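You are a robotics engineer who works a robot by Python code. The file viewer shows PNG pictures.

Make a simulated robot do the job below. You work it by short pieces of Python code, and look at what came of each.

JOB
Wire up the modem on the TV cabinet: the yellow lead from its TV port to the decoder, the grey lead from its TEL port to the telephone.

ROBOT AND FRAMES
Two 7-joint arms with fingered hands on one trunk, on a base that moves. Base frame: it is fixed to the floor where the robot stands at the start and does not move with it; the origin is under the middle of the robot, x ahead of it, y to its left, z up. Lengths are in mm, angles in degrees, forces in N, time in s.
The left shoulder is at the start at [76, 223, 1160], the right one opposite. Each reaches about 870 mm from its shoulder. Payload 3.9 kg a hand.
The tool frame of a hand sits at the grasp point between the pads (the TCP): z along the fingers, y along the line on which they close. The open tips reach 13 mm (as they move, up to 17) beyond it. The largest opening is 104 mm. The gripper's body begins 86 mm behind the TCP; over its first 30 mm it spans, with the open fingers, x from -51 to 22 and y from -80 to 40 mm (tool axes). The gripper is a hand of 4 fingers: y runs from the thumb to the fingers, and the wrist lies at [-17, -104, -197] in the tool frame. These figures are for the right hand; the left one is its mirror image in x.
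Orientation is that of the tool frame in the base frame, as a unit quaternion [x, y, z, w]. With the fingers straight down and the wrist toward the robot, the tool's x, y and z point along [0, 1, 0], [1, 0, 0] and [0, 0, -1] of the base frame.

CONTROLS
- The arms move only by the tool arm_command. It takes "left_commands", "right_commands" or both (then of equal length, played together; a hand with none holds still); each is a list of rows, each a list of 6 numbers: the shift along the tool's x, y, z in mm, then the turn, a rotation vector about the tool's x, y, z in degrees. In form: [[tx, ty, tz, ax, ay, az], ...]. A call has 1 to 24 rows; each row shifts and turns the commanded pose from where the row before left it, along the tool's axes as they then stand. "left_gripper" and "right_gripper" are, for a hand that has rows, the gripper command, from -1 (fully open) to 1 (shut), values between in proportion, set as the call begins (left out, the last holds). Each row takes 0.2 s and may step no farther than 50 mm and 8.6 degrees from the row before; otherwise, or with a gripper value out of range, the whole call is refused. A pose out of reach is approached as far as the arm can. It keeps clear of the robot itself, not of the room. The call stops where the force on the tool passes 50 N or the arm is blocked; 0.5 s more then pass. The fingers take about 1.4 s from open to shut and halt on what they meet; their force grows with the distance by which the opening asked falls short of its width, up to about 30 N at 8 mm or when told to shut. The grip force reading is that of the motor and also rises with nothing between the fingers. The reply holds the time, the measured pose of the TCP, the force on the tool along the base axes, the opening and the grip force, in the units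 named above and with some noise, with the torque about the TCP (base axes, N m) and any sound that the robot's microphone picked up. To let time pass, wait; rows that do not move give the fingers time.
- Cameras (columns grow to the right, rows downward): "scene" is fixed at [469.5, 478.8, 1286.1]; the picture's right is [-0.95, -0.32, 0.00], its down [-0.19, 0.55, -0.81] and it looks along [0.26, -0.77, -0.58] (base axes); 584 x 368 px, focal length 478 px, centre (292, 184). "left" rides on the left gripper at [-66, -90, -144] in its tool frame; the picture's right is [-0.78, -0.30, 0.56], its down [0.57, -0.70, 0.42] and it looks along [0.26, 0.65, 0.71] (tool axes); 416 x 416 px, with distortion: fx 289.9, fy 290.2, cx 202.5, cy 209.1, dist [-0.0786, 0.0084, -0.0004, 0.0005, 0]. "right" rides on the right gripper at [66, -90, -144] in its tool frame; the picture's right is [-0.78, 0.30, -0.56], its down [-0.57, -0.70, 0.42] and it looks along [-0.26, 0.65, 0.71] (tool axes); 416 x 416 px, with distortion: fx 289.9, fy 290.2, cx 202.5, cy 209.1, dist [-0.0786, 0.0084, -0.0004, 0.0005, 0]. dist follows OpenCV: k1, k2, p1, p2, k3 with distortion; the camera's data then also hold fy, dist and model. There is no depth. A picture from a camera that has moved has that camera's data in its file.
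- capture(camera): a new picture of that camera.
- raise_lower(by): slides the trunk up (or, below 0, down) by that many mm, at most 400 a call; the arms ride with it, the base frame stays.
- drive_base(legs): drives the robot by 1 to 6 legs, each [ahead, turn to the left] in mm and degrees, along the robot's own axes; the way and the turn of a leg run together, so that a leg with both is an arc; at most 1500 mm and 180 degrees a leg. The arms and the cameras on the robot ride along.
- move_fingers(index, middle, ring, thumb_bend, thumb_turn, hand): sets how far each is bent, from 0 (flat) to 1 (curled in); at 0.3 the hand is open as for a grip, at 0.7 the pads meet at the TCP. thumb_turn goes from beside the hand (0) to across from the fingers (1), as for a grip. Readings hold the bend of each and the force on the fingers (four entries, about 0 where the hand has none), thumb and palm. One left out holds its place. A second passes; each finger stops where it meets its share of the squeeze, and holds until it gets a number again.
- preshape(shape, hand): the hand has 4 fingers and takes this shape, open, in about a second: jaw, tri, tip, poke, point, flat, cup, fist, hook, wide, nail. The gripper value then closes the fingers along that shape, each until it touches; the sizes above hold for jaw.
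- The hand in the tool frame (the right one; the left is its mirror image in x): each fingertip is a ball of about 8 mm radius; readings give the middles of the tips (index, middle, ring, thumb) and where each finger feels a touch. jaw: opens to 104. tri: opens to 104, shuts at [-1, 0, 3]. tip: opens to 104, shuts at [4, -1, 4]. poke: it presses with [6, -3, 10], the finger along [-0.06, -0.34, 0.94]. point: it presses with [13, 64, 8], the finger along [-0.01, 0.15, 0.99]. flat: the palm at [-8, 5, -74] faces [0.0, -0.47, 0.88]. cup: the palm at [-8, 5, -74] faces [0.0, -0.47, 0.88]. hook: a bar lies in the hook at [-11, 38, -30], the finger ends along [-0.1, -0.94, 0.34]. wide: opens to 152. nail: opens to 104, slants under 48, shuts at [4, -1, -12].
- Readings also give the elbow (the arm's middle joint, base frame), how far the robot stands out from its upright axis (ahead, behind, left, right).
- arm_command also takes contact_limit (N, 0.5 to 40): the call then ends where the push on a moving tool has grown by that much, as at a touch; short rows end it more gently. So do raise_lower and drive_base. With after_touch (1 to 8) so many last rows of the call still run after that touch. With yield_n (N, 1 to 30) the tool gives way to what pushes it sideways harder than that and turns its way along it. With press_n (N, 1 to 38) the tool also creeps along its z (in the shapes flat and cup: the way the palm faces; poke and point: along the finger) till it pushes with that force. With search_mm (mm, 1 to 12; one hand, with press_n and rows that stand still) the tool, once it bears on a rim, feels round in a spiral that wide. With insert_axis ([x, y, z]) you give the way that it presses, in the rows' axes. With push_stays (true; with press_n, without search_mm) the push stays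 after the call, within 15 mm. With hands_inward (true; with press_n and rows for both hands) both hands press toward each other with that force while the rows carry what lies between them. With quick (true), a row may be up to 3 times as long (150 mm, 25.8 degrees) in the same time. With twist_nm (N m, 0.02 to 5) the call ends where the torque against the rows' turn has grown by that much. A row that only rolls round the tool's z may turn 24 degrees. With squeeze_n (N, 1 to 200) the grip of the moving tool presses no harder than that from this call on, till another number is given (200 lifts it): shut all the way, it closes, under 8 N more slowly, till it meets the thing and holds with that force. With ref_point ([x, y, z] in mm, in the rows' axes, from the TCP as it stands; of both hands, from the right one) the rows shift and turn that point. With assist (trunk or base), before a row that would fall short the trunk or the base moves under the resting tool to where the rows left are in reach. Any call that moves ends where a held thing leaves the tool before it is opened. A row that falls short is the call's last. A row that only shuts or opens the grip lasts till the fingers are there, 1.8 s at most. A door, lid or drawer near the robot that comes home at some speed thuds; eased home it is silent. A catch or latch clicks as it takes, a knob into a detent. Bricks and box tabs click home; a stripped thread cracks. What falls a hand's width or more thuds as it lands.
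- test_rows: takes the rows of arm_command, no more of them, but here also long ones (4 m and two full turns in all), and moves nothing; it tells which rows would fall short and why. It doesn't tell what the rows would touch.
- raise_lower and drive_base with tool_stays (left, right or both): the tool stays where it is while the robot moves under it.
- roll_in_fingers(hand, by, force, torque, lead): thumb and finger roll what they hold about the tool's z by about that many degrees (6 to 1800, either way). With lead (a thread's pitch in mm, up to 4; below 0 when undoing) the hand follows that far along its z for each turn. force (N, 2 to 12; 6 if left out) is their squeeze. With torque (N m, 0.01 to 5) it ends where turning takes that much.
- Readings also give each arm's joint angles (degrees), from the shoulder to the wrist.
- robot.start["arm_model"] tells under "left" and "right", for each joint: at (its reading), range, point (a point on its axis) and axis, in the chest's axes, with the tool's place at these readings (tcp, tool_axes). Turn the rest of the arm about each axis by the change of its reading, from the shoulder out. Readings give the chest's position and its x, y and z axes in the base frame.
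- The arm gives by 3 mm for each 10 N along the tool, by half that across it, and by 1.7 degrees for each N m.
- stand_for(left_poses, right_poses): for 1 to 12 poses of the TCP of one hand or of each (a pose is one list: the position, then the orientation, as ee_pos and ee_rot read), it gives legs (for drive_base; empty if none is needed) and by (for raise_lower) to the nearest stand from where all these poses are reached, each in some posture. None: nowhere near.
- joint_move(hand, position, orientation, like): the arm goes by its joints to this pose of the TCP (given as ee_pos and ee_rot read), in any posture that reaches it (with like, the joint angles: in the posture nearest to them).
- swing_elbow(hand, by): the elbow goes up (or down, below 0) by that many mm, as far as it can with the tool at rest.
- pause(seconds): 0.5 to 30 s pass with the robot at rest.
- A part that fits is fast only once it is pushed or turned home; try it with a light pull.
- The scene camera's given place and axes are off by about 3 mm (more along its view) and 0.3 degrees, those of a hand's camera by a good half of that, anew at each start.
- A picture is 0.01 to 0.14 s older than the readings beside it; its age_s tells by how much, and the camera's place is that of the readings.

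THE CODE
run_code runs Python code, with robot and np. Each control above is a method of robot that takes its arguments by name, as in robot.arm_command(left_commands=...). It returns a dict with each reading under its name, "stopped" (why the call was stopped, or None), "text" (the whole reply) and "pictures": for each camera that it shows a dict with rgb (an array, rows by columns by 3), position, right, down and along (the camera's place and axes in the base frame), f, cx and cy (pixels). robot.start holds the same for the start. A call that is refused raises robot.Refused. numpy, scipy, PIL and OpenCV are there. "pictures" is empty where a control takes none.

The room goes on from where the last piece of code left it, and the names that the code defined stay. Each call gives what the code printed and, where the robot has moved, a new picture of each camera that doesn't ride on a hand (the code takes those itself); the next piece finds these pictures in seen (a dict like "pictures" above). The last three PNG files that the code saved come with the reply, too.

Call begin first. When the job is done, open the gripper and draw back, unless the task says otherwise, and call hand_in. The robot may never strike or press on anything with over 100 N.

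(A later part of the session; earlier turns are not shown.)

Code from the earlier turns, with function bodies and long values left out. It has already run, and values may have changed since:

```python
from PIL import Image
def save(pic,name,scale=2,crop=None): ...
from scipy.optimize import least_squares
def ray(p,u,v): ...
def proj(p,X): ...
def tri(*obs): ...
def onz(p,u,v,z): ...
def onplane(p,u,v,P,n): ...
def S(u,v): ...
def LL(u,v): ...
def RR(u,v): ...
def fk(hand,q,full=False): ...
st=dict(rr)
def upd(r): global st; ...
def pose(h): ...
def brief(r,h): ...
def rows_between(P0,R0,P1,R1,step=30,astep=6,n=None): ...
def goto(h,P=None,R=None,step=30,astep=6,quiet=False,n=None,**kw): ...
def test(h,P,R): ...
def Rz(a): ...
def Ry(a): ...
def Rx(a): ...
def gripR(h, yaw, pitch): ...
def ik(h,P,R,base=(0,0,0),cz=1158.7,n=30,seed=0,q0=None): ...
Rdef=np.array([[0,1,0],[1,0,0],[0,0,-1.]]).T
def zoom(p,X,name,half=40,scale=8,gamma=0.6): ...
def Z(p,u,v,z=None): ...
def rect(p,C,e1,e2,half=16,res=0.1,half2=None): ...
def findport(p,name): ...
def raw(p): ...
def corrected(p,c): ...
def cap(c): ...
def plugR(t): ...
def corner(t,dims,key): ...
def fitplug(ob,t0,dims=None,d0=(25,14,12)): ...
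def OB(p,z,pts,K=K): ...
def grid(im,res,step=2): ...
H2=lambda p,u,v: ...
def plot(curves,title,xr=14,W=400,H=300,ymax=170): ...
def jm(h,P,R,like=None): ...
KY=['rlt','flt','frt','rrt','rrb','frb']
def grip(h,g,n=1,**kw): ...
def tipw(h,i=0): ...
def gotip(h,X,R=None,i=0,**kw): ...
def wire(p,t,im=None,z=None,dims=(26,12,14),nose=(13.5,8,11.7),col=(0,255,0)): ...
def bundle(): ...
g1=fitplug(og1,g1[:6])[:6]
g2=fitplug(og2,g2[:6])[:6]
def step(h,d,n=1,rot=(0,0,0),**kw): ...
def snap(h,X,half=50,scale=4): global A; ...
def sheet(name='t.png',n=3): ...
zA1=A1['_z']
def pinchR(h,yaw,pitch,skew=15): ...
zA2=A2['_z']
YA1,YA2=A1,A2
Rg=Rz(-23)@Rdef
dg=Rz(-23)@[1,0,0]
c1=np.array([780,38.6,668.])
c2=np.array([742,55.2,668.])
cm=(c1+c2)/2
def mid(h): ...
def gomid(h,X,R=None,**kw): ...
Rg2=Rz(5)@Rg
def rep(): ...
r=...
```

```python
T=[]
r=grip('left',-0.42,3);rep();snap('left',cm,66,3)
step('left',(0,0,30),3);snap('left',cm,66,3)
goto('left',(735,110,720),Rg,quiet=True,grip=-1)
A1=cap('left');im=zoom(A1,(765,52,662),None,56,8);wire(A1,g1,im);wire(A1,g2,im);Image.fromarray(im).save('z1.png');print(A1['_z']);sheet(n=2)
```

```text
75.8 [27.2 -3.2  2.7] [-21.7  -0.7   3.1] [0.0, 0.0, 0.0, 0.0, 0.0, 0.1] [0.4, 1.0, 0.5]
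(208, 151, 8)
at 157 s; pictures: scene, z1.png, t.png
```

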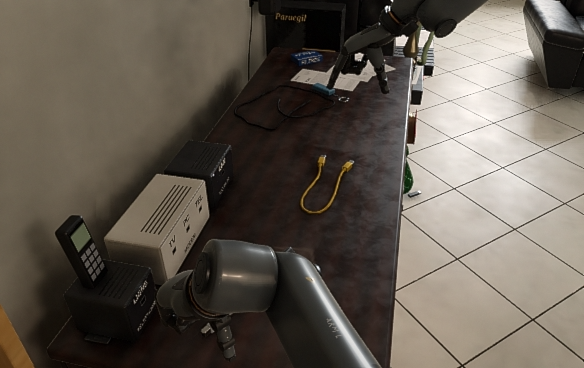

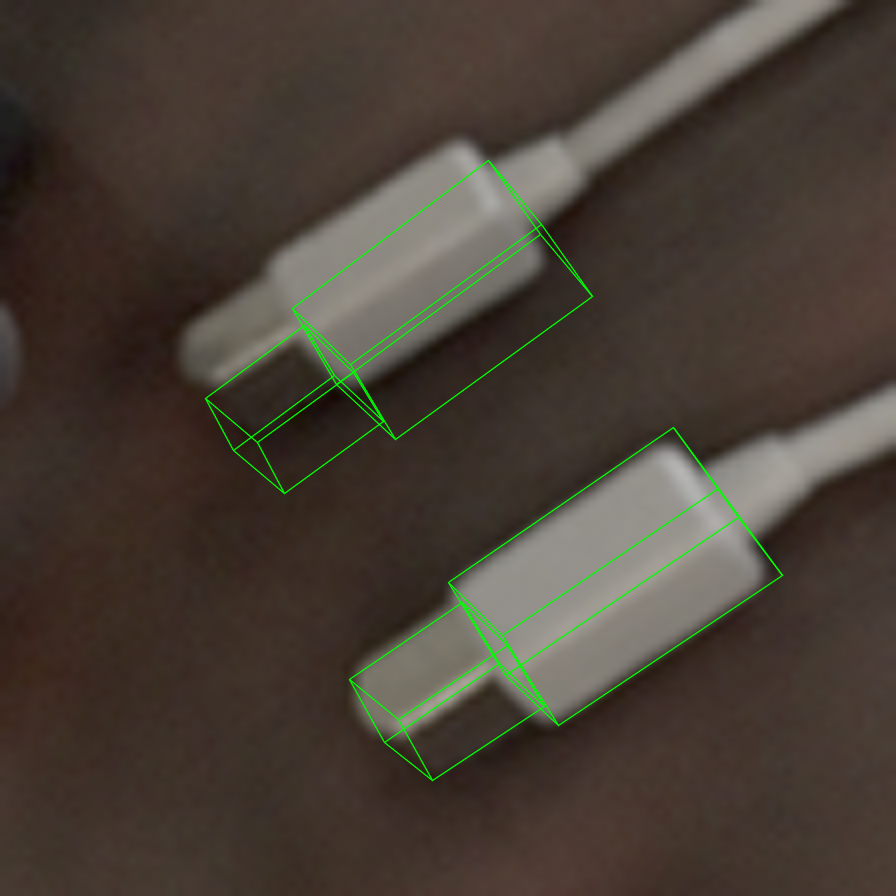

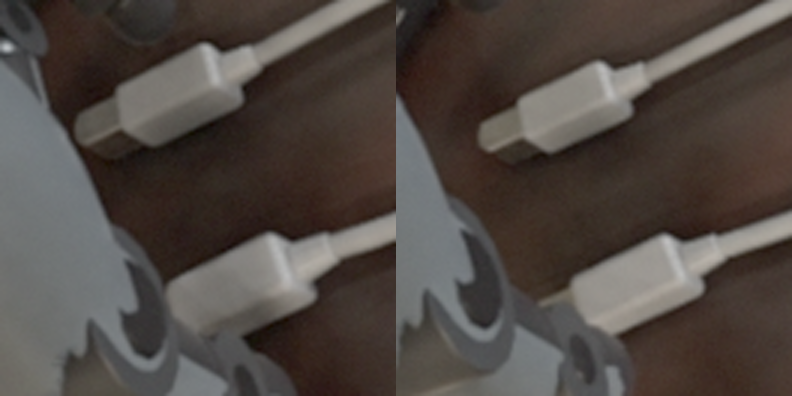

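```python
r=upd(robot.move_fingers(index=0.88,hand='left'));print(r['left_fingertips'])
c2=np.array([742,55.2,668.])-dg*0.8+Rz(-23)@[0,1,0]*0.8
gotip('left',c2-dg*2+[0,0,40],Rg,i=3,quiet=True)
gotip('left',c2-dg*2+[0,0,14],Rg,i=3,quiet=True);gotip('left',c2-dg*2.5+[0,0,12],Rg,i=3,quiet=True)
def rep(): print((tipw('left',3)-c2)@Rz(-23),st['left_finger forces'],st['left_force'])
rep();T=[];snap('left',c2,60,3)
for i in range(8):
    step('left',(0,0,-1),1);rep();f=st['left_finger forces']
    if f[4]>0.8 or max(f)>4: break
snap('left',c2,60,3)
for i in range(4):
    step('left',-dg*3.5,2);rep();snap('left',c2,60,3)
sheet()
```

```text
[[-8.6, 12.1, 5.2], [11.3, -4.2, -45.5], [30.0, -6.9, -54.9], [0.4, -61.6, 1.1]]
[-0.7 -1.1 12.5] [0.0, 0.1, 0.1, 0.0, 0.0, 0.1] [-0.1, 0.1, 0.0]
[ 0.3 -0.1 11. ] [0.0, 0.1, 0.1, 0.0, 0.1, 0.0] [0.3, 0.1, -0.5]
[-3.4 -0.2  9.5] [0.0, 0.0, 0.1, 0.0, 0.1, 0.1] [-0.1, 0.5, 0.6]
[-1.9 -0.1  8.6] [0.1, 0.1, 0.0, 0.0, 0.7, 0.0] [-1.0, -0.3, 0.9]
[-2.  -0.2  8.6] [0.0, 0.0, 0.1, 0.1, 0.7, 0.0] [-0.1, 0.4, 0.4]
[-2.2  0.4  8.4] [0.1, 0.0, 0.0, 0.1, 1.7, 0.0] [-0.3, 0.7, 0.7]
[-4.7 -0.9  8.9] [0.1, 0.1, 0.1, 0.0, 1.3, 0.0] [-0.6, -0.3, 2.0]
[-9.7 -2.3  9. ] [0.0, 0.0, 0.1, 0.0, 1.2, 0.0] [-1.0, 0.1, 0.2]
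[-11.2  -1.6  10.1] [0.1, 0.0, 0.0, 0.0, 1.3, 0.0] [-1.3, -0.4, 1.6]
[-15.1  -1.5   7.8] [0.0, 0.1, 0.0, 0.1, 0.2, 0.1] [-0.7, 0.2, 0.8]
at 167 s; pictures: scene, t.png
```

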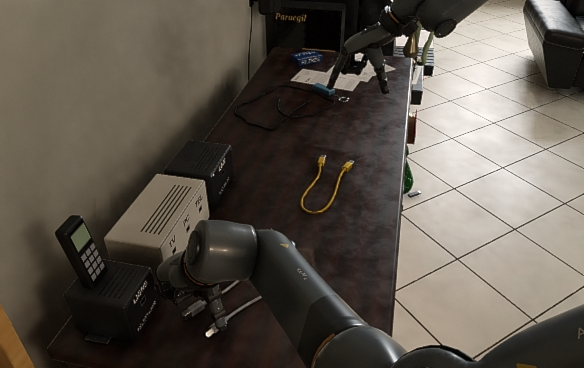

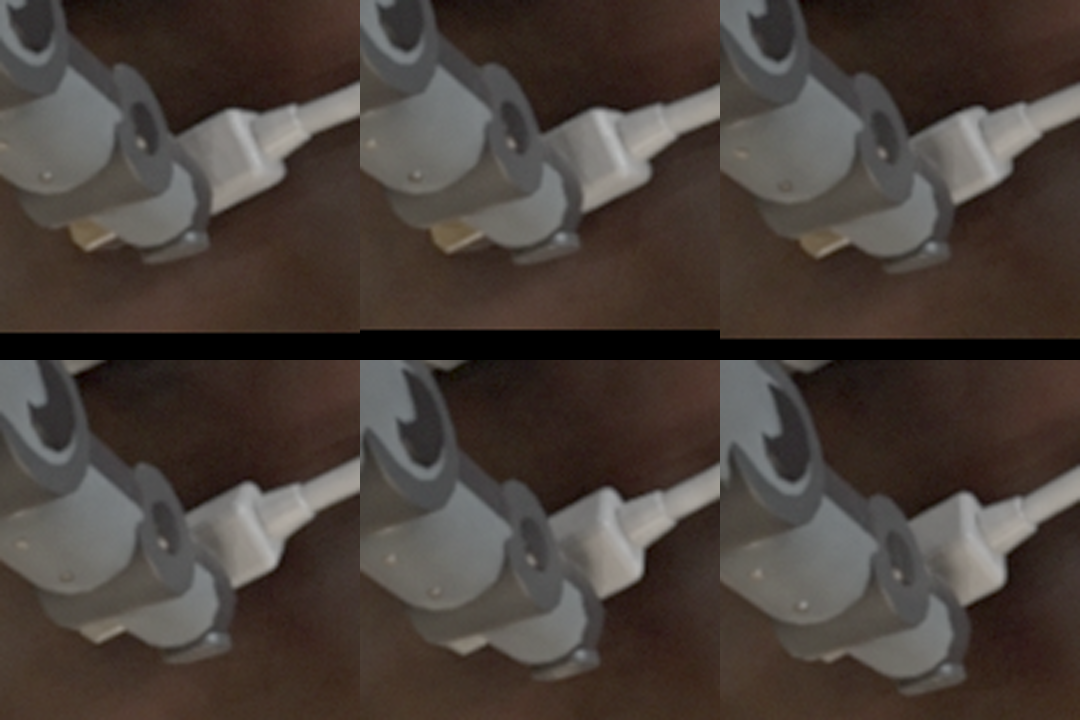

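```python
print(st['left_fingertips'],st['left_bend'])
r=upd(robot.move_fingers(index=0.92,hand='left'));print(r['left_fingertips'],r['left_bend']);rep()
T=[];snap('left',c2,60,3)
for i in range(5):
    step('left',-dg*2.5+[0,0,-1],2);rep();snap('left',c2,60,3)
sheet()
```

```text
[[-5.9, -16.4, -32.5], [11.3, -4.2, -45.5], [30.0, -6.9, -54.9], [-0.3, -61.5, 0.8]] [0.88, 0.93, 0.95, 0.35, 0.98]
[[-7.4, -14.5, -40.5], [11.3, -4.2, -45.5], [30.0, -6.9, -54.9], [-0.3, -61.5, 0.8]] [0.92, 0.93, 0.95, 0.35, 0.98]
[-15.1  -1.3   7.7] [0.0, 0.0, 0.0, 0.0, 0.3, 0.0] [-0.3, 0.6, 0.6]
[-18.2  -1.    7.9] [0.0, 0.1, 0.0, 0.0, 0.0, 0.0] [-0.4, 0.8, 0.3]
[-19.6  -0.5   5.2] [0.0, 0.1, 0.0, 0.0, 0.0, 0.1] [0.6, 0.6, 0.1]
[-22.8  -1.2   4.6] [0.1, 0.0, 0.0, 0.0, 0.0, 0.0] [0.8, -1.1, -0.2]
[-24.7  -0.9   3.3] [0.0, 0.0, 0.0, 0.0, 0.1, 0.0] [-0.6, -0.4, 0.5]
[-28.   -0.9   2.7] [0.2, 0.0, 0.1, 0.0, 0.0, 0.0] [-0.3, 0.2, -0.2]
at 171 s; pictures: scene, t.png
```

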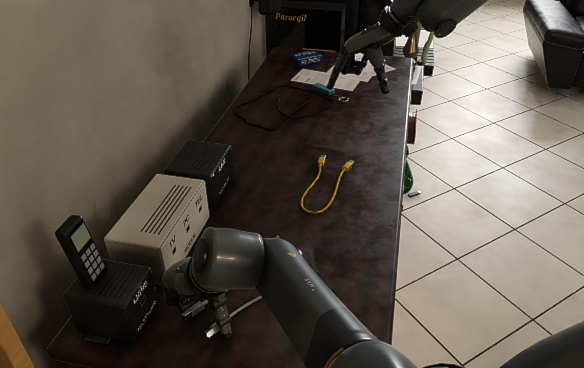

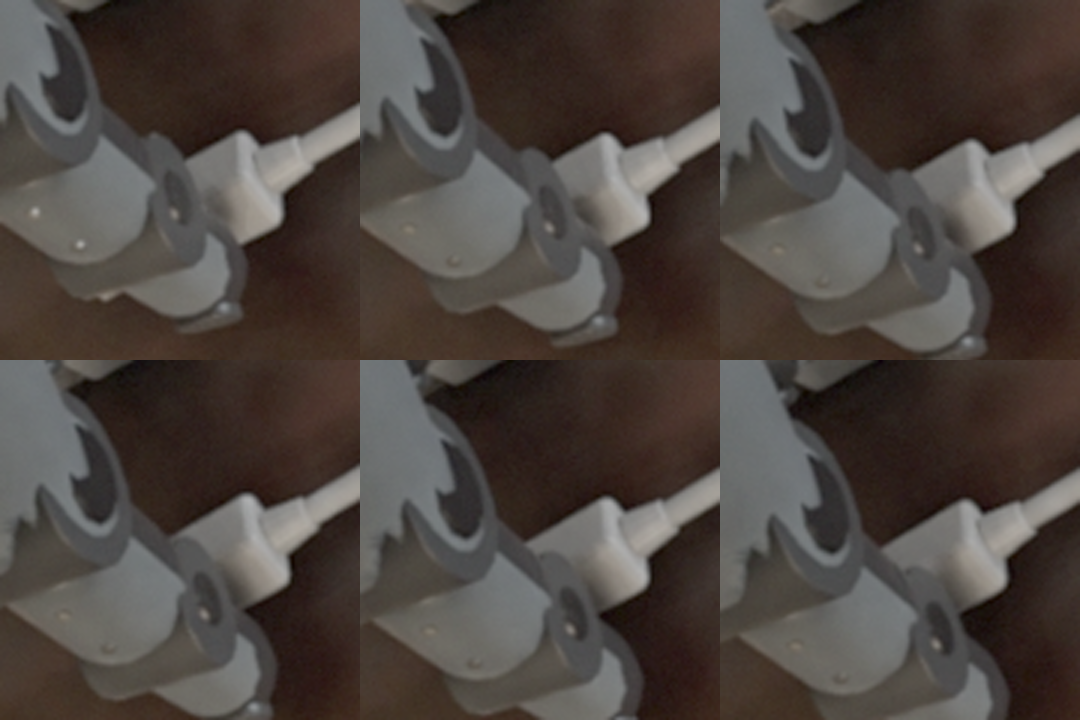

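```python
step('left',(0,0,35),3)
goto('left',(735,110,725),Rg,quiet=True)
r=upd(robot.preshape(shape='tip',hand='left'));grip('left',-1,3);print(st['left_fingertips'])
A1=cap('left');im=zoom(A1,(765,52,662),None,56,8);Image.fromarray(im).save('z1.png');print(A1['_z'])
```

```text
[[-11.8, 54.3, 4.3], [11.3, -4.2, -45.5], [30.0, -6.9, -54.9], [-0.5, -59.6, 1.5]]
(212, 154, 8)
at 175 s; pictures: scene, z1.png
```

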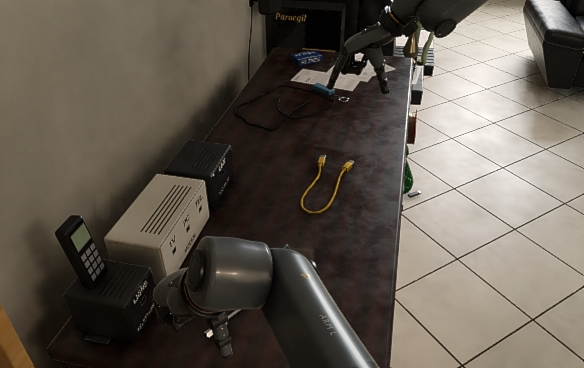

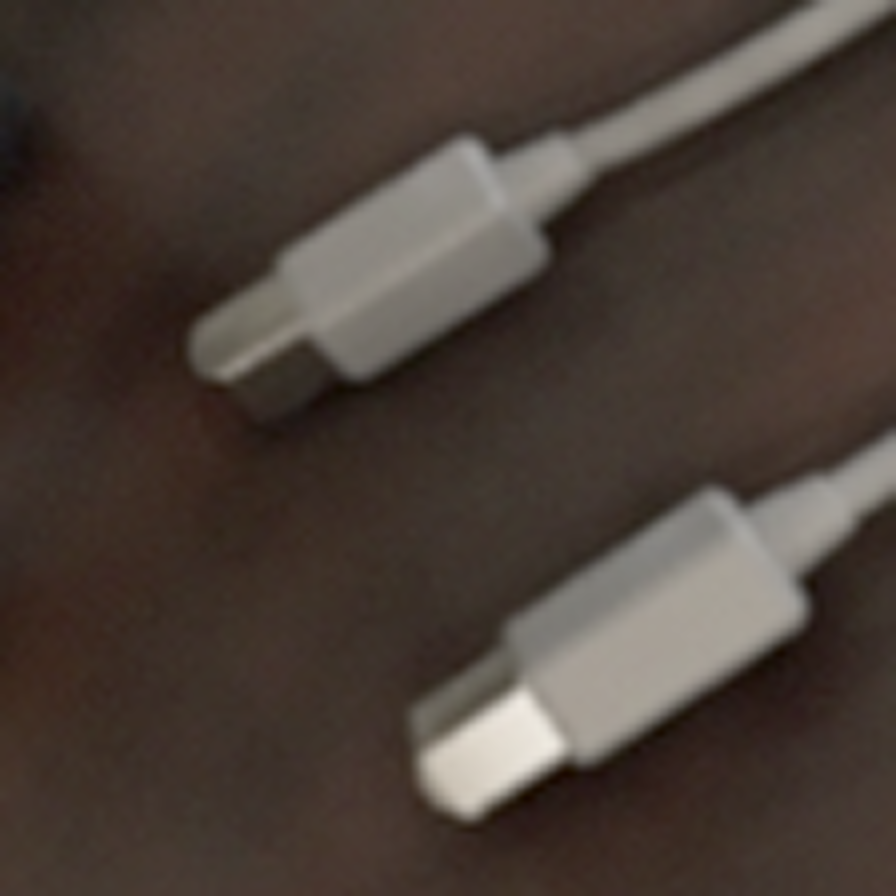

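```python
def fitflat(ob,t0,dims,z,free=(0,1,3)):
    t0=np.array(t0[:6],float);t0[2]=z;free=list(free)
    def f(x):
        t=t0.copy();t[free]=x
        return np.concatenate([proj(p,corner(t,dims,k))-[u,v] for k,(p,u,v) in ob])
    o=least_squares(f,t0[free]);t0[free]=o.x;print(t0,'rms px',np.round(np.sqrt(np.mean(o.fun**2)),2));return t0
g1=fitflat(OB(A1,A1['_z'],[(268,268),(468,125),(512,208),(310,325),(358,390),(558,262)]),g1,(25.7,11.7,13),661,(0,1,3,5))
c1=g1[:3]+plugR(g1)@[-12,0,0];c1[2]=668.3;dg=Rz(g1[3]-90)@[1,0,0];Rg=Rz(g1[3]-90)@Rdef
def rep(): print((tipw('left')-c1)@Rz(g1[3]-90),st['left_finger forces'],st['left_force'])
gotip('left',c1+dg*3+[0,0,30],Rg,quiet=True);gotip('left',c1+dg*3+[0,0,14],Rg,quiet=True);gotip('left',c1+dg*3+[0,0,11],Rg,quiet=True)
rep();T=[];snap('left',c1-dg*12,60,3)
for i in range(8):
    step('left',(0,0,-1),1);rep();f=st['left_finger forces']
    if max(f)>0.8: break
snap('left',c1-dg*12,60,3)
for i in range(4):
    step('left',dg*4,2);rep();snap('left',c1-dg*12,60,3)
sheet()
```

```text
[790.4  47.2 661.   62.8   1.1   1.4] rms px 0.58
[ 2.1  1.2 12.2] [0.0, 0.1, 0.0, 0.0, 0.0, 0.0] [0.2, -0.1, 0.0]
[ 2.9  2.4 11.3] [0.0, 0.1, 0.0, 0.0, 0.0, 0.0] [0.2, 0.2, 0.3]
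[2.6 1.  8.9] [0.0, 0.0, 0.0, 0.1, 0.0, 0.0] [-0.3, -0.3, 1.6]
[ 4.4 -1.5  7.9] [0.3, 0.0, 0.0, 0.0, 0.0, 0.0] [0.2, 0.6, -0.3]
[4.7 0.8 6.9] [0.6, 0.0, 0.0, 0.1, 0.0, 0.0] [0.6, 0.3, 0.9]
[8.2 0.3 8. ] [0.1, 0.0, 0.1, 0.0, 0.0, 0.0] [-0.1, -0.2, 0.0]
[ 6.2 -0.   7. ] [1.1, 0.0, 0.0, 0.0, 0.0, 0.0] [0.0, -0.5, 0.6]
[11.6  1.2  8.1] [1.3, 0.0, 0.0, 0.1, 0.0, 0.1] [-1.2, -1.4, 1.4]
[16.7  0.1  8. ] [0.5, 0.1, 0.0, 0.0, 0.1, 0.0] [-0.1, -0.6, -0.1]
[20.6  0.4  6.6] [0.0, 0.0, 0.0, 0.0, 0.0, 0.0] [-0.7, 0.4, 0.5]
[22.3 -0.9  5.9] [0.0, 0.0, 0.0, 0.0, 0.0, 0.0] [0.1, 0.4, -0.7]
at 184 s; pictures: scene, t.png
```

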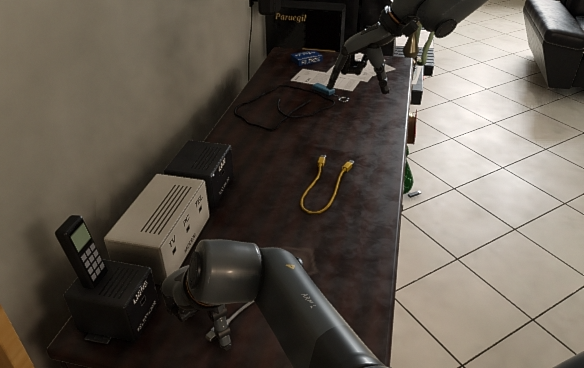

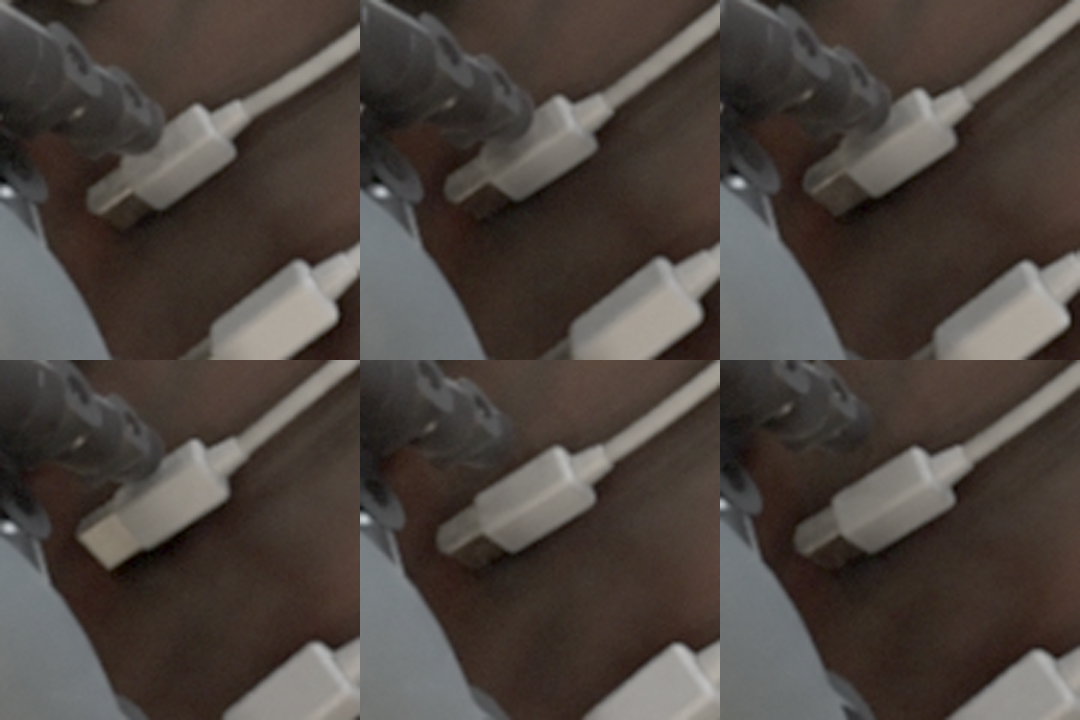

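```python
step('left',(0,0,25),3)
goto('left',(735,110,725),Rg,quiet=True)
A1=cap('left');im=zoom(A1,(765,52,662),None,56,8);wire(A1,g1,im);Image.fromarray(im).save('z1.png');print(A1['_z'])
```

```text
(205, 157, 8)
at 186 s; pictures: scene, z1.png
```

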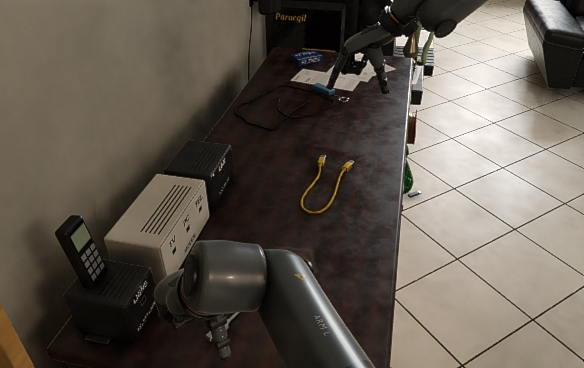

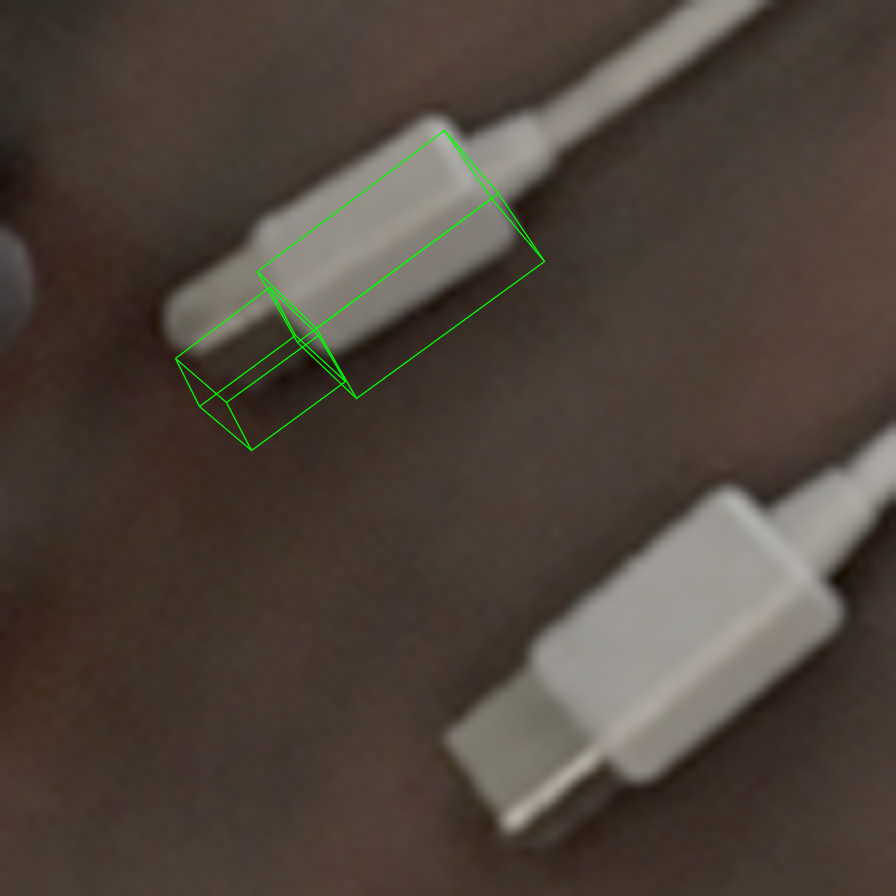

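```python
g1=fitflat(OB(A1,A1['_z'],[(245,228),(440,105),(480,180),(285,298),(332,362),(528,235)]),g1,(25.7,11.7,13),661,(0,1,3,5))
c1=g1[:3]+plugR(g1)@[-11,0,0];c1[2]=668.3;dg=Rz(g1[3]-90)@[1,0,0];Rg=Rz(g1[3]-90)@Rdef
gotip('left',c1-dg*1+[0,0,30],Rg,quiet=True);gotip('left',c1-dg*1+[0,0,14],Rg,quiet=True);gotip('left',c1-dg*1+[0,0,11],Rg,quiet=True)
rep();T=[]
r=step('left',(0,0,0),4,press_n=2);rep()
snap('left',c1-dg*5,50,4)
for i in range(5):
    step('left',dg*4,3,press_n=2);rep();snap('left',c1-dg*5,50,4)
sheet()
```

```text
[795.6  43.4 661.   57.2   1.1   1. ] rms px 0.45
[-1.6 -0.2  9.9] [0.1, 0.1, 0.0, 0.1, 0.1, 0.0] [0.1, 0.1, 0.4]
[0.1 0.4 8.6] [0.1, 0.0, 0.0, 0.0, 0.1, 0.0] [0.4, 0.3, 0.1]
[3.4 0.5 7. ] [1.7, 0.0, 0.0, 0.1, 0.1, 0.0] [-0.9, -0.1, 1.7]
[ 7.8 -0.4  6.6] [1.9, 0.0, 0.1, 0.0, 0.0, 0.1] [0.1, 0.3, 1.3]
[ 1.9 -0.4  7.4] [4.2, 0.0, 0.0, 0.0, 0.1, 0.0] [0.2, -0.5, 4.8]
[7.6 0.5 6.6] [2.4, 0.1, 0.0, 0.0, 0.1, 0.0] [-0.2, 0.4, 2.7]
[10.6  1.2  6. ] [1.6, 0.0, 0.0, 0.1, 0.0, 0.1] [1.3, -0.7, 1.6]
at 194 s; pictures: scene, t.png
```

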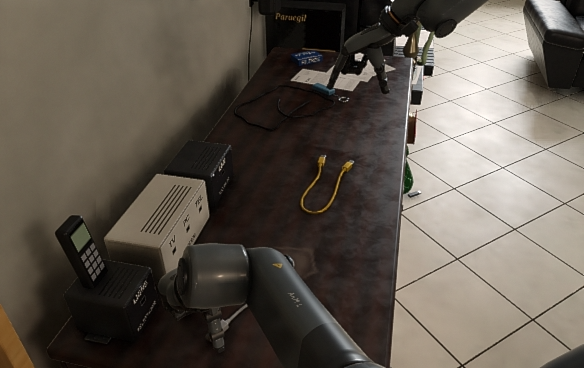

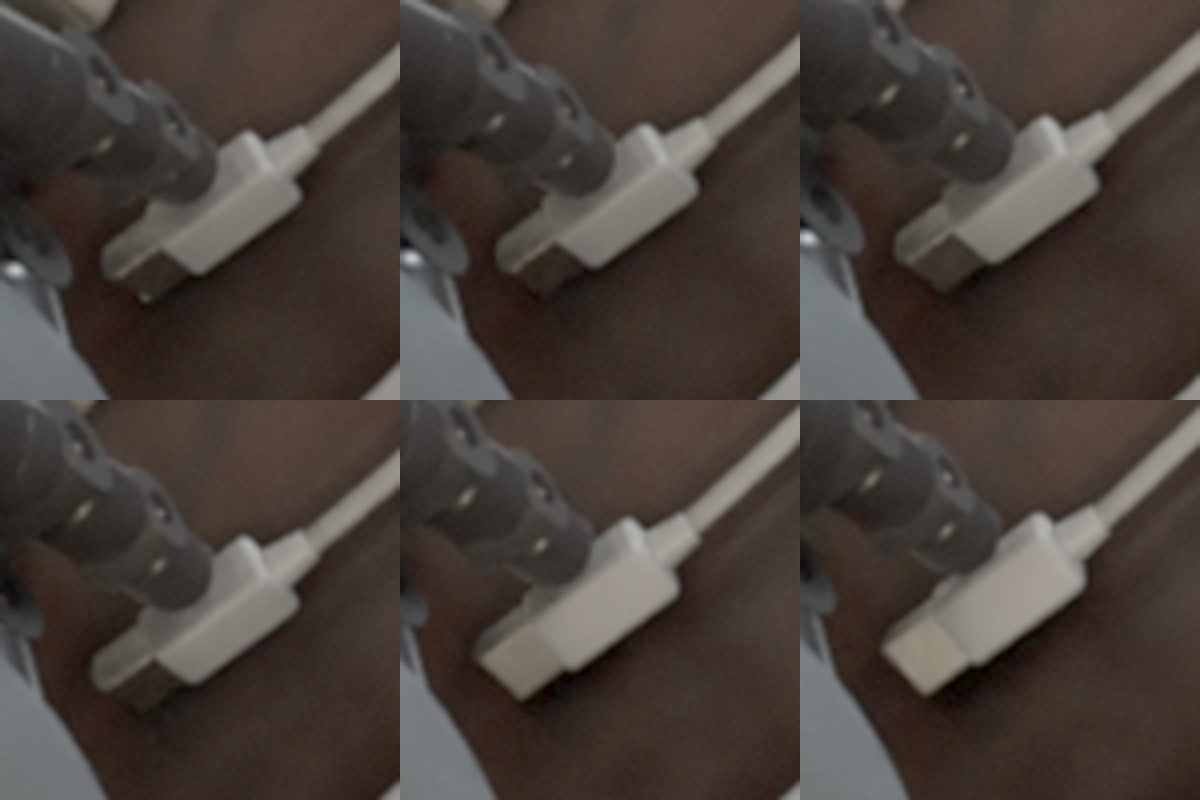

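```python
T=[]
for i in range(6):
    step('left',dg*2.5,2,press_n=1.5);rep();snap('left',c1+dg*3,50,4)
    if (tipw('left')-c1)[2]<-1: break
sheet()
```

```text
[13.7  0.5  7.2] [0.9, 0.0, 0.0, 0.0, 0.0, 0.1] [0.3, 0.1, 0.9]
[14.4  0.6  6.4] [0.8, 0.0, 0.0, 0.1, 0.0, 0.0] [0.2, 0.1, 1.3]
[24.9  0.1  6.5] [0.1, 0.1, 0.1, 0.0, 0.0, 0.0] [-0.2, 0.4, -0.5]
[28.   0.8  5.4] [0.0, 0.1, 0.0, 0.0, 0.0, 0.0] [1.0, -1.1, 0.0]
[30.4  1.   5.4] [0.1, 0.1, 0.0, 0.0, 0.0, 0.0] [0.0, 0.3, -1.0]
[33.8  0.3  2.4] [0.0, 0.1, 0.0, 0.1, 0.0, 0.1] [-0.9, -0.9, -1.1]
at 201 s; pictures: scene, t.png
```

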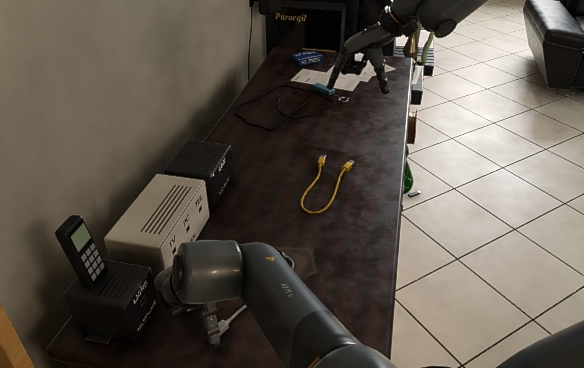

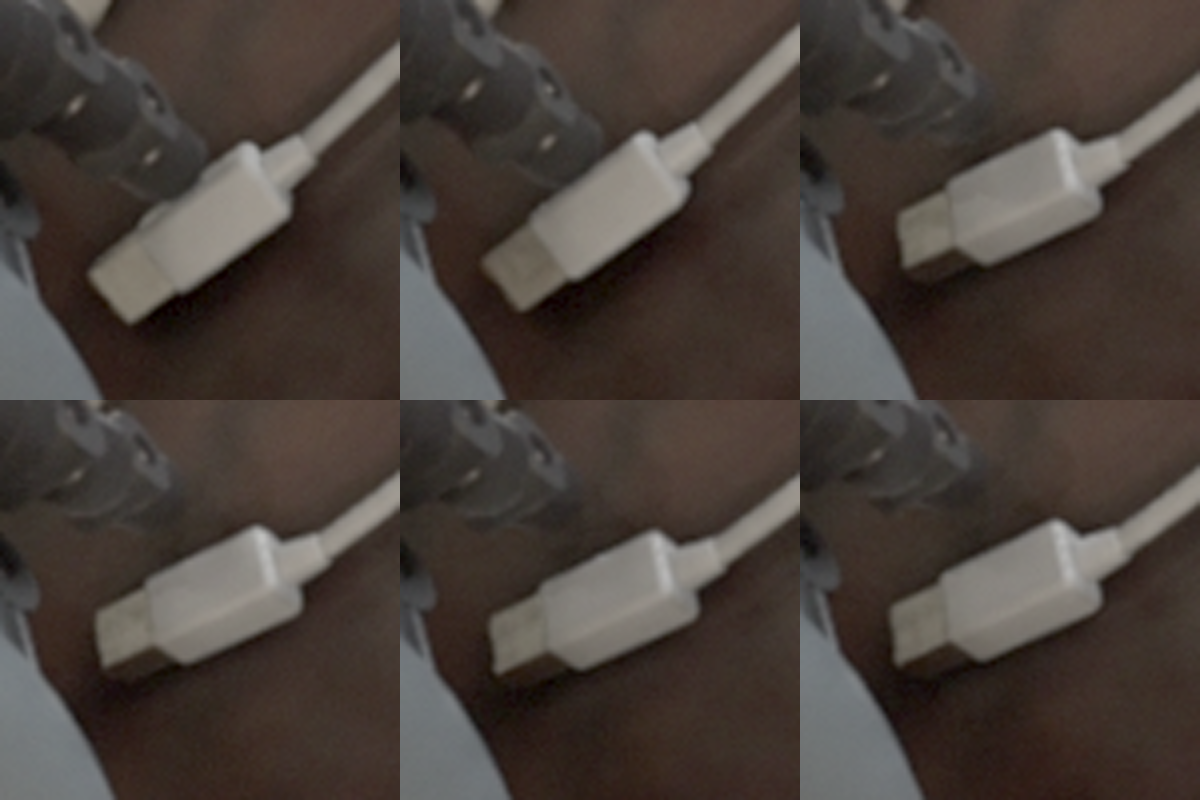

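```python
step('left',(-5,0,40),3)
goto('left',(740,110,730),Rz(-25)@Rdef,quiet=True)
GA1=cap('left');_=zoom(GA1,(770,48,662),'z1.png',64,7)
goto('left',(600,150,880),Rdef,quiet=True)
R=Rz(-30)@Ry(50)@Rdef;P=(470,130,880)
t=test('left',P,R);print(t)
if t.startswith('every'):
    goto('left',P,R);B1=cap('left');save(B1,'l.png')
```

```text
z1.png origin 209 147 scale 7
every row is in reach
left fingertips at the last pose, as now bent (base frame): [[496.0, 103.0, 835.0], [507.0, 123.0, 913.0], [519.0, 138.0, 921.0], [438.0, 150.0, 927.0]]
t=207.6 stop=None pos=[472.  129.6 881.5] F=[ 0.5 -1.2  0.6] T=[0.04, 0.04, -0.03] open=103.9 gf=0.0 ff=[0.0, 0.0, 0.1, 0.0, 0.1, 0.0] q=[45.6, 55.6, -54.8, 132.3, 80.4, -106.0, 51.2]
   >> left joints allow a turn about the tool's z of: [150.0, -150.0]
   err [ 2.  -0.4  1.5] 0.3
at 208 s; pictures: scene, z1.png, l.png
```

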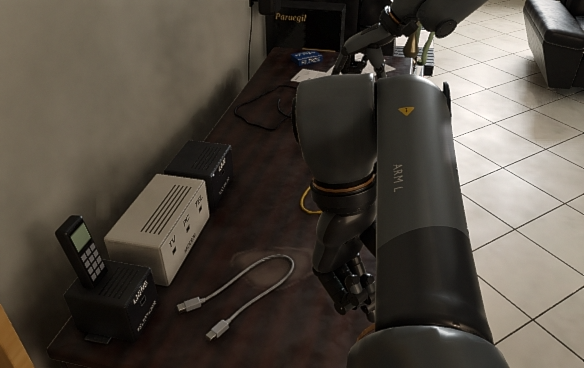

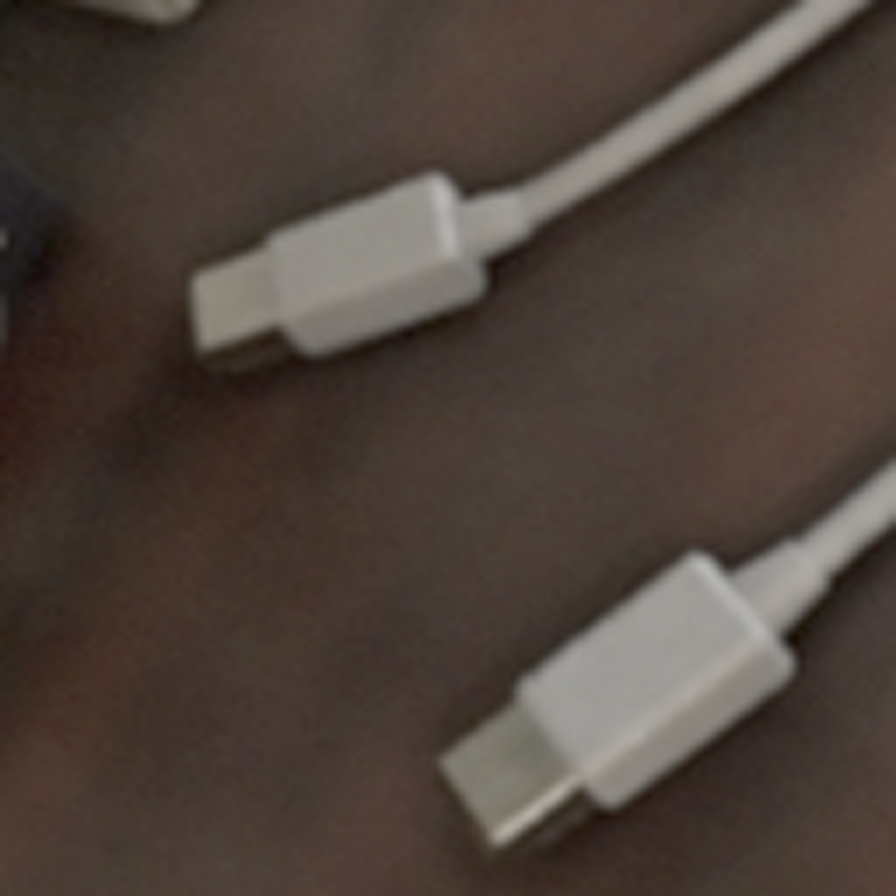

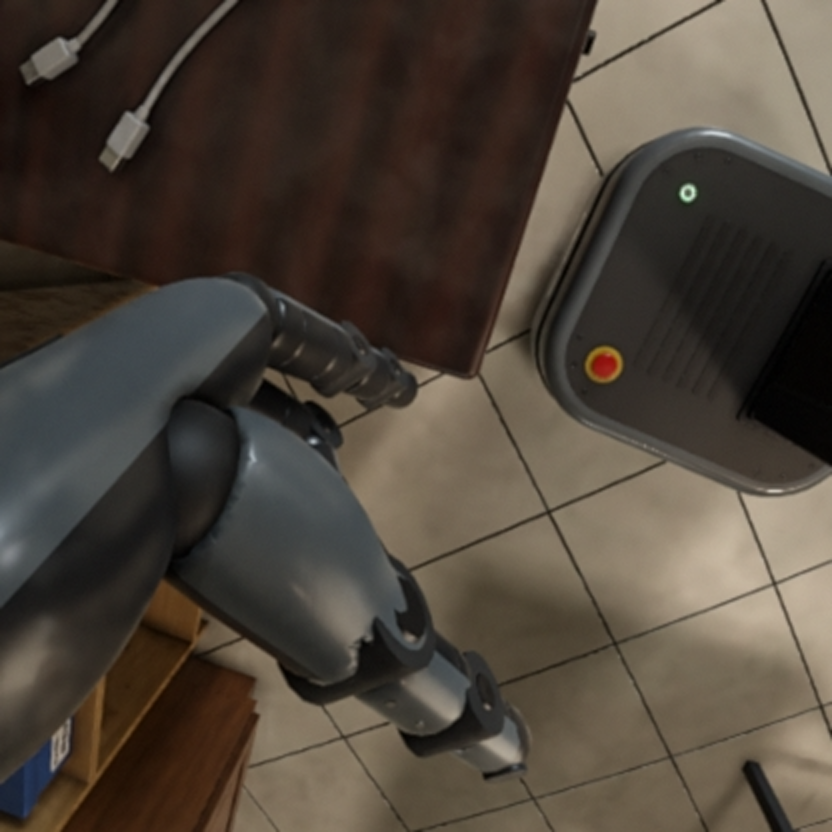

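```python
for z in(100,200,300):
    print(z,[onz(*H2(B1,u,v),z)[:2] for u,v in[(533,335),(560,255),(605,175),(650,140),(700,127),(800,165),(545,385),(580,422),(660,460),(765,496)]])
print('edge',[onz(*H2(B1,u,v),654) for u,v in[(478,375),(540,185),(598,3)]])
print('knob',[onz(*H2(B1,592,40),z) for z in(300,400,500)])
print(st['stands out'],st['robot x, y, heading'],st['chest position'])
```

```text
100 [array([358.3, 133. ]), array([371.4,   4.8]), array([ 358.8, -125.7]), array([ 319.4, -194.2]), array([ 260.9, -237.1]), array([ 103. , -245.8]), array([306.6, 199.6]), array([227.8, 233.7]), array([ 78.4, 240.6]), array([-112.1,  227.5])]
200 [array([371.9, 124. ]), array([383.6,   9.5]), array([ 372.3, -107.1]), array([ 337.1, -168.3]), array([ 284.8, -206.7]), array([ 143.8, -214.5]), array([325.7, 183.5]), array([255.3, 214. ]), array([121.8, 220.2]), array([-48.5, 208.5])]
300 [array([385.5, 115. ]), array([395.8,  14.1]), array([385.8, -88.6]), array([ 354.9, -142.5]), array([ 308.8, -176.3]), array([ 184.5, -183.2]), array([344.8, 167.4]), array([282.7, 194.3]), array([165.1, 199.7]), array([ 15.2, 189.4])]
edge [array([456. , 121.6, 654. ]), array([467.8,  -3.2, 654. ]), array([ 478. , -108.8,  654. ])]
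knob [array([ 461.1, -215.7,  300. ]), array([ 464.4, -180. ,  400. ]), array([ 467.8, -144.2,  500. ])]
[580.0, 235.0, 491.0, 564.0] [129.9, 0.9, -0.1] [131.6, 1.0, 1161.1]
at 208 s; pictures: none, as the robot has not moved
```

```python
goto('left',(560,230,1000),Rdef,quiet=True)
jm('right',(600,-480,1000),Rdef,[20,90,-70,110,20,-20,70])
r=upd(robot.drive_base(legs=[[33,0],[0,20]]));print(r['stopped'],r['robot x, y, heading'],r['chest position'])
r=upd(robot.raise_lower(by=-110));print(r['text'])
```

```text
t=212.4 stop=None pos=[ 600.3 -480.8  999.8] F=[-0.4  0.6  0.2] T=[0.0, 0.0, 0.03] open=99.2 gf=0.0 ff=[0.0, 0.0, 0.0, 0.0, 0.0, 0.0] q=[19.7, 135.7, -40.8, 123.7, 116.2, -21.1, 11.3]
None [164.4, -1.5, 20.3] [165.8, -0.2, 1162.3]
clock: 216.8
left_ee_pos: [461.9, 298.6, 827.8]
left_ee_rot: [0.656, 0.717, -0.153, -0.18]
left_force: [0.3, -0.3, -0.1]
left_torque: [0.02, 0.02, -0.02]
left_opening: 103.9
left_grip_force: 0.1
left_shape: tip
left_bend: [0.31, 0.93, 0.95, 0.3, 0.98]
left_finger forces: [0.0, 0.0, 0.0, 0.0, 0.1, 0.0]
left_fingertips: [[-11.8, 57.7, 2.6], [10.8, -2.4, -46.2], [30.0, -6.9, -54.9], [-0.5, -59.6, 1.5]]
left_joint angles: [21.4, 51.0, -23.9, 143.8, 57.5, -114.7, 48.5]
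left_elbow: [198.0, 469.9, 889.3]
right_ee_pos: [770.4, -287.9, 890.8]
right_ee_rot: [0.571, 0.821, 0.001, -0.001]
right_force: [0.4, -0.2, -0.5]
right_torque: [0.0, 0.02, -0.02]
right_opening: 99.2
right_grip_force: 0.1
right_shape: tip
right_bend: [0.32, 0.93, 0.95, 0.34, 0.98]
right_finger forces: [0.0, 0.0, 0.1, 0.1, 0.0, 0.0]
right_fingertips: [[12.2, 57.0, 3.6], [-11.3, -4.6, -46.2], [-29.9, -7.0, -53.9], [0.5, -60.4, 1.4]]
right_joint angles: [19.8, 135.9, -40.9, 124.0, 116.0, -20.8, 11.5]
right_elbow: [371.9, -389.6, 1249.2]
trunk travel left (down, up): [-504.0, 436.0]
robot x, y, heading: [164.4, -1.5, 20.4]
stands out: [537.0, 235.0, 508.0, 537.0]
chest position: [164.7, 0.1, 1052.2]
chest axes: [[0.9387, 0.3448, 0.0002], [-0.3448, 0.9387, 0.0], [-0.0002, -0.0001, 1.0]]
at 217 s; pictures: scene
```

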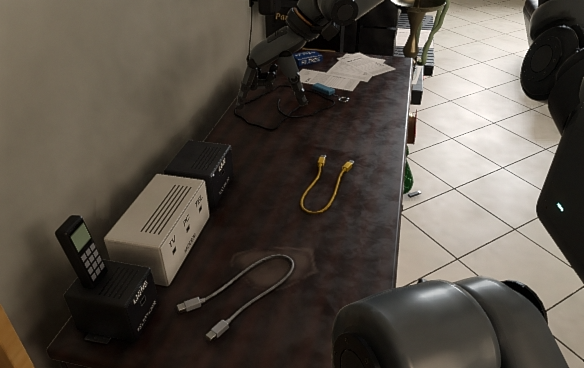

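```python
y1=fitplug(OB(YA1,zA1,[(455,92),(672,218),(612,305),(408,182),(372,228),(587,357)],KY)+OB(YA2,zA2,[(572,105),(738,272),(652,352),(485,180),(462,212),(636,378)],KY),[710,-473,660,-88,0,0])[:6]
ZT=654.3
BASE=(164.7,0.1,20.2);CZ=1052
Rk=pinchR('right',y1[3],18)
X=y1[:3]+Rz(y1[3])@[-15,0,0];X[2]=ZT+10
for dz in(120,0):
    for o in ik('right',X+[0,0,dz],Rk,base=BASE,cz=CZ,n=8,q0=[50,80,-90,55,-72,90,12])[:4]: print(dz,round(o[0]),o[1],o[2])
```

```text
[ 712.  -473.5  660.6  -86.3   -0.4   -5.4   26.    13.8   10.6] rms px 0.49
120 26 [ 86.6  21.3 115.   82.4  55.4  89.2 -47.5] [ 611.1 -124.9 1056.6]
120 14 [ 65.3  94.5 -96.5  62.  -73.  101.5  12.8] [ 496.2 -405.4 1105.3]
0 26 [ 68.6  18.5 114.5  72.6  72.8  89.  -42.2] [ 594.8 -146.2  962.8]
0 24 [ 50.3  81.1 -92.3  49.7 -70.8  91.1  10.9] [ 523.4 -385.4 1037.3]
at 217 s; pictures: none, as the robot has not moved
```

```python
jm('right',X+[0,0,150],Rk,[68,96,-96,62,-73,103,13])
r=grip('right',0.25,6);print(r['right_opening'],r['right_fingertips'])
gomid('right',X+[0,0,50],Rk)
A3=cap('right');save(A3,'r.png')
DF=(26,14,11.5);NF=(13.5,11.7,8)
im=zoom(A3,X,None,50,9);wire(A3,np.r_[y1[:2],660.2,y1[3],0,0],im,dims=DF,nose=NF);Image.fromarray(im).save('z1.png');print(A3['_z'])
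```

```text
t=221.3 stop=None pos=[ 712.9 -458.3  813.2] F=[ 0.1 -0.4 -0.3] T=[0.02, 0.05, 0.01] open=99.2 gf=0.1 ff=[0.1, 0.0, 0.0, 0.0, 0.0, 0.1] q=[64.3, 96.5, -90.6, 63.0, -75.4, 105.8, 13.0]
38.3 [[9.1, 27.4, 4.0], [-10.4, -3.0, -45.9], [-29.5, -7.1, -53.2], [0.1, -27.9, 2.9]]
t=225.7 stop=None pos=[ 712.6 -452.7  714.5] F=[-0.3  0.5  0.2] T=[0.05, -0.02, 0.03] open=38.3 gf=0.1 ff=[0.0, 0.1, 0.0, 0.0, 0.0, 0.0] q=[55.2, 87.2, -92.2, 56.8, -72.0, 95.3, 13.2]
   >> right joints allow a turn about the tool's z of: [280.0, -190.0]
   err [ 0.9  0.4 -1.7] 0.2
(122, 238, 9)
at 226 s; pictures: scene, r.png, z1.png
```

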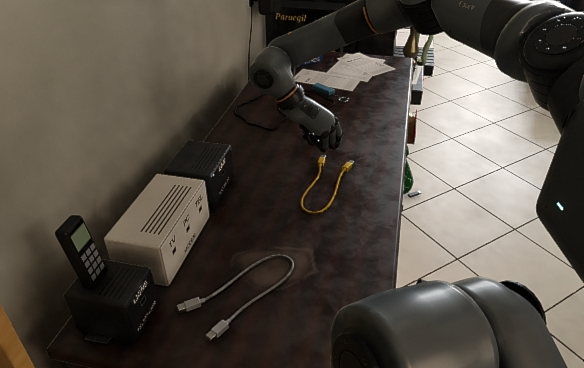

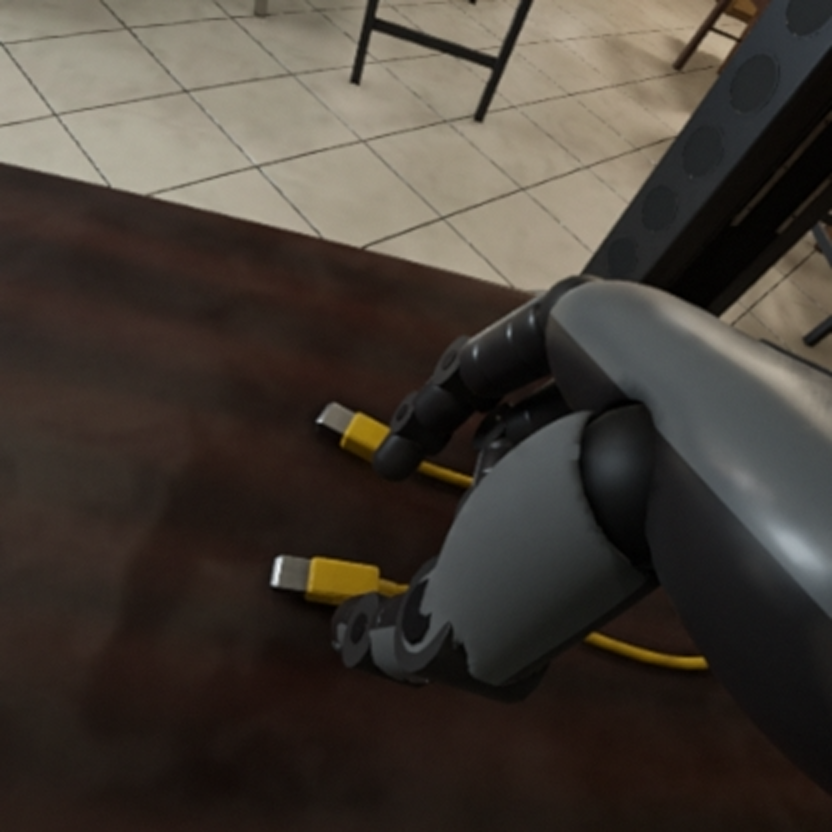

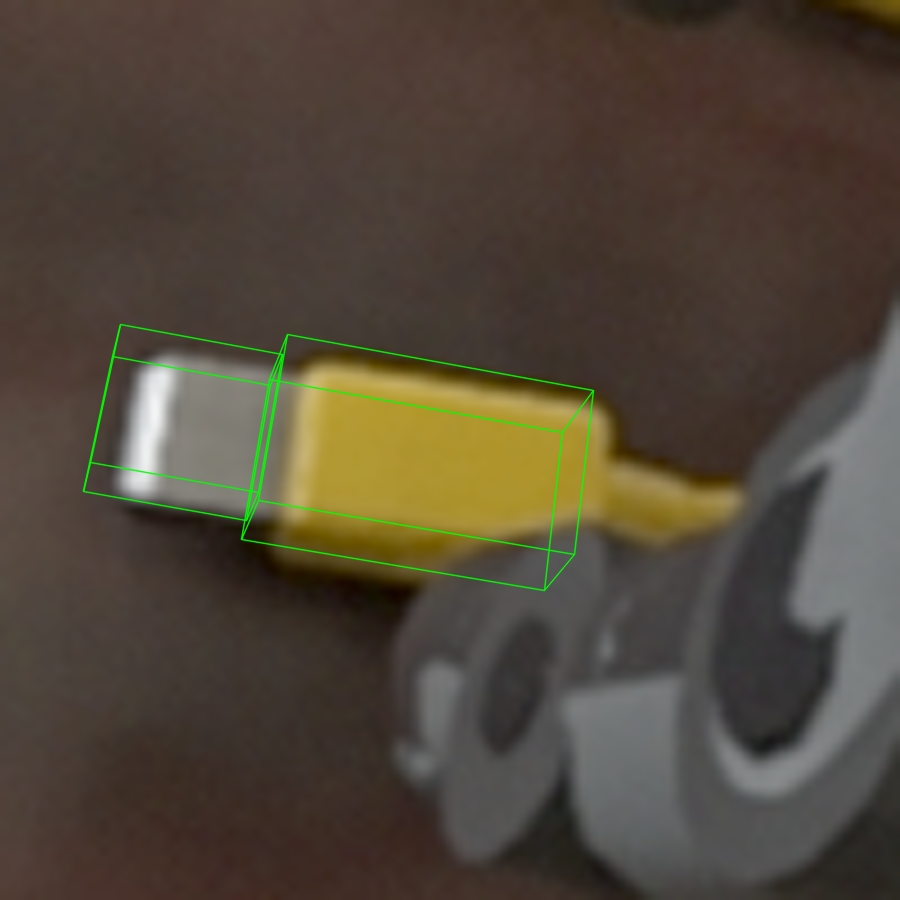

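```python
DV=(25.7,13.4,11.3)
y1b=fitflat(OB(A3,A3['_z'],[(300,355),(615,402),(278,520),(272,572)],['frt','rrt','flt','flb']),np.r_[y1[:4],0,0],DV,660.2)
X=y1b[:3]+Rz(y1b[3])@[-15,0,0];X[2]=ZT+10
Rk=pinchR('right',y1b[3],18)
r=grip('right',0.45,3);print(r['right_opening'],r['right_fingertips'])
gomid('right',X+[0,0,20],Rk,quiet=True);gomid('right',X+[0,0,8],Rk,quiet=True)
def rel(h,t): 
    return [(tipw(h,i)-t[:3])@plugR(t) for i in(0,3)]
print(rel('right',y1b))
A4=cap('right');im=zoom(A4,X,None,60,7);wire(A4,y1b,im,dims=DF,nose=NF);Image.fromarray(im).save('z1.png');print(A4['_z'])
S1=cap('scene');_=zoom(S1,X+[0,0,20],'z2.png',40,10)
```

```text
[ 713.7 -471.3  660.2  -83.4    0.     0. ] rms px 0.71
24.5 [[8.0, 17.2, 3.8], [-9.9, -4.1, -47.4], [-29.9, -7.3, -54.8], [0.7, -19.0, 1.8]]
[array([-17.5, -22.1,  11.2]), array([-15.3,  22.1,  12.9])]
(119, 210, 7)
z2.png origin 282 115 scale 10
at 228 s; pictures: scene, z1.png, z2.png
```

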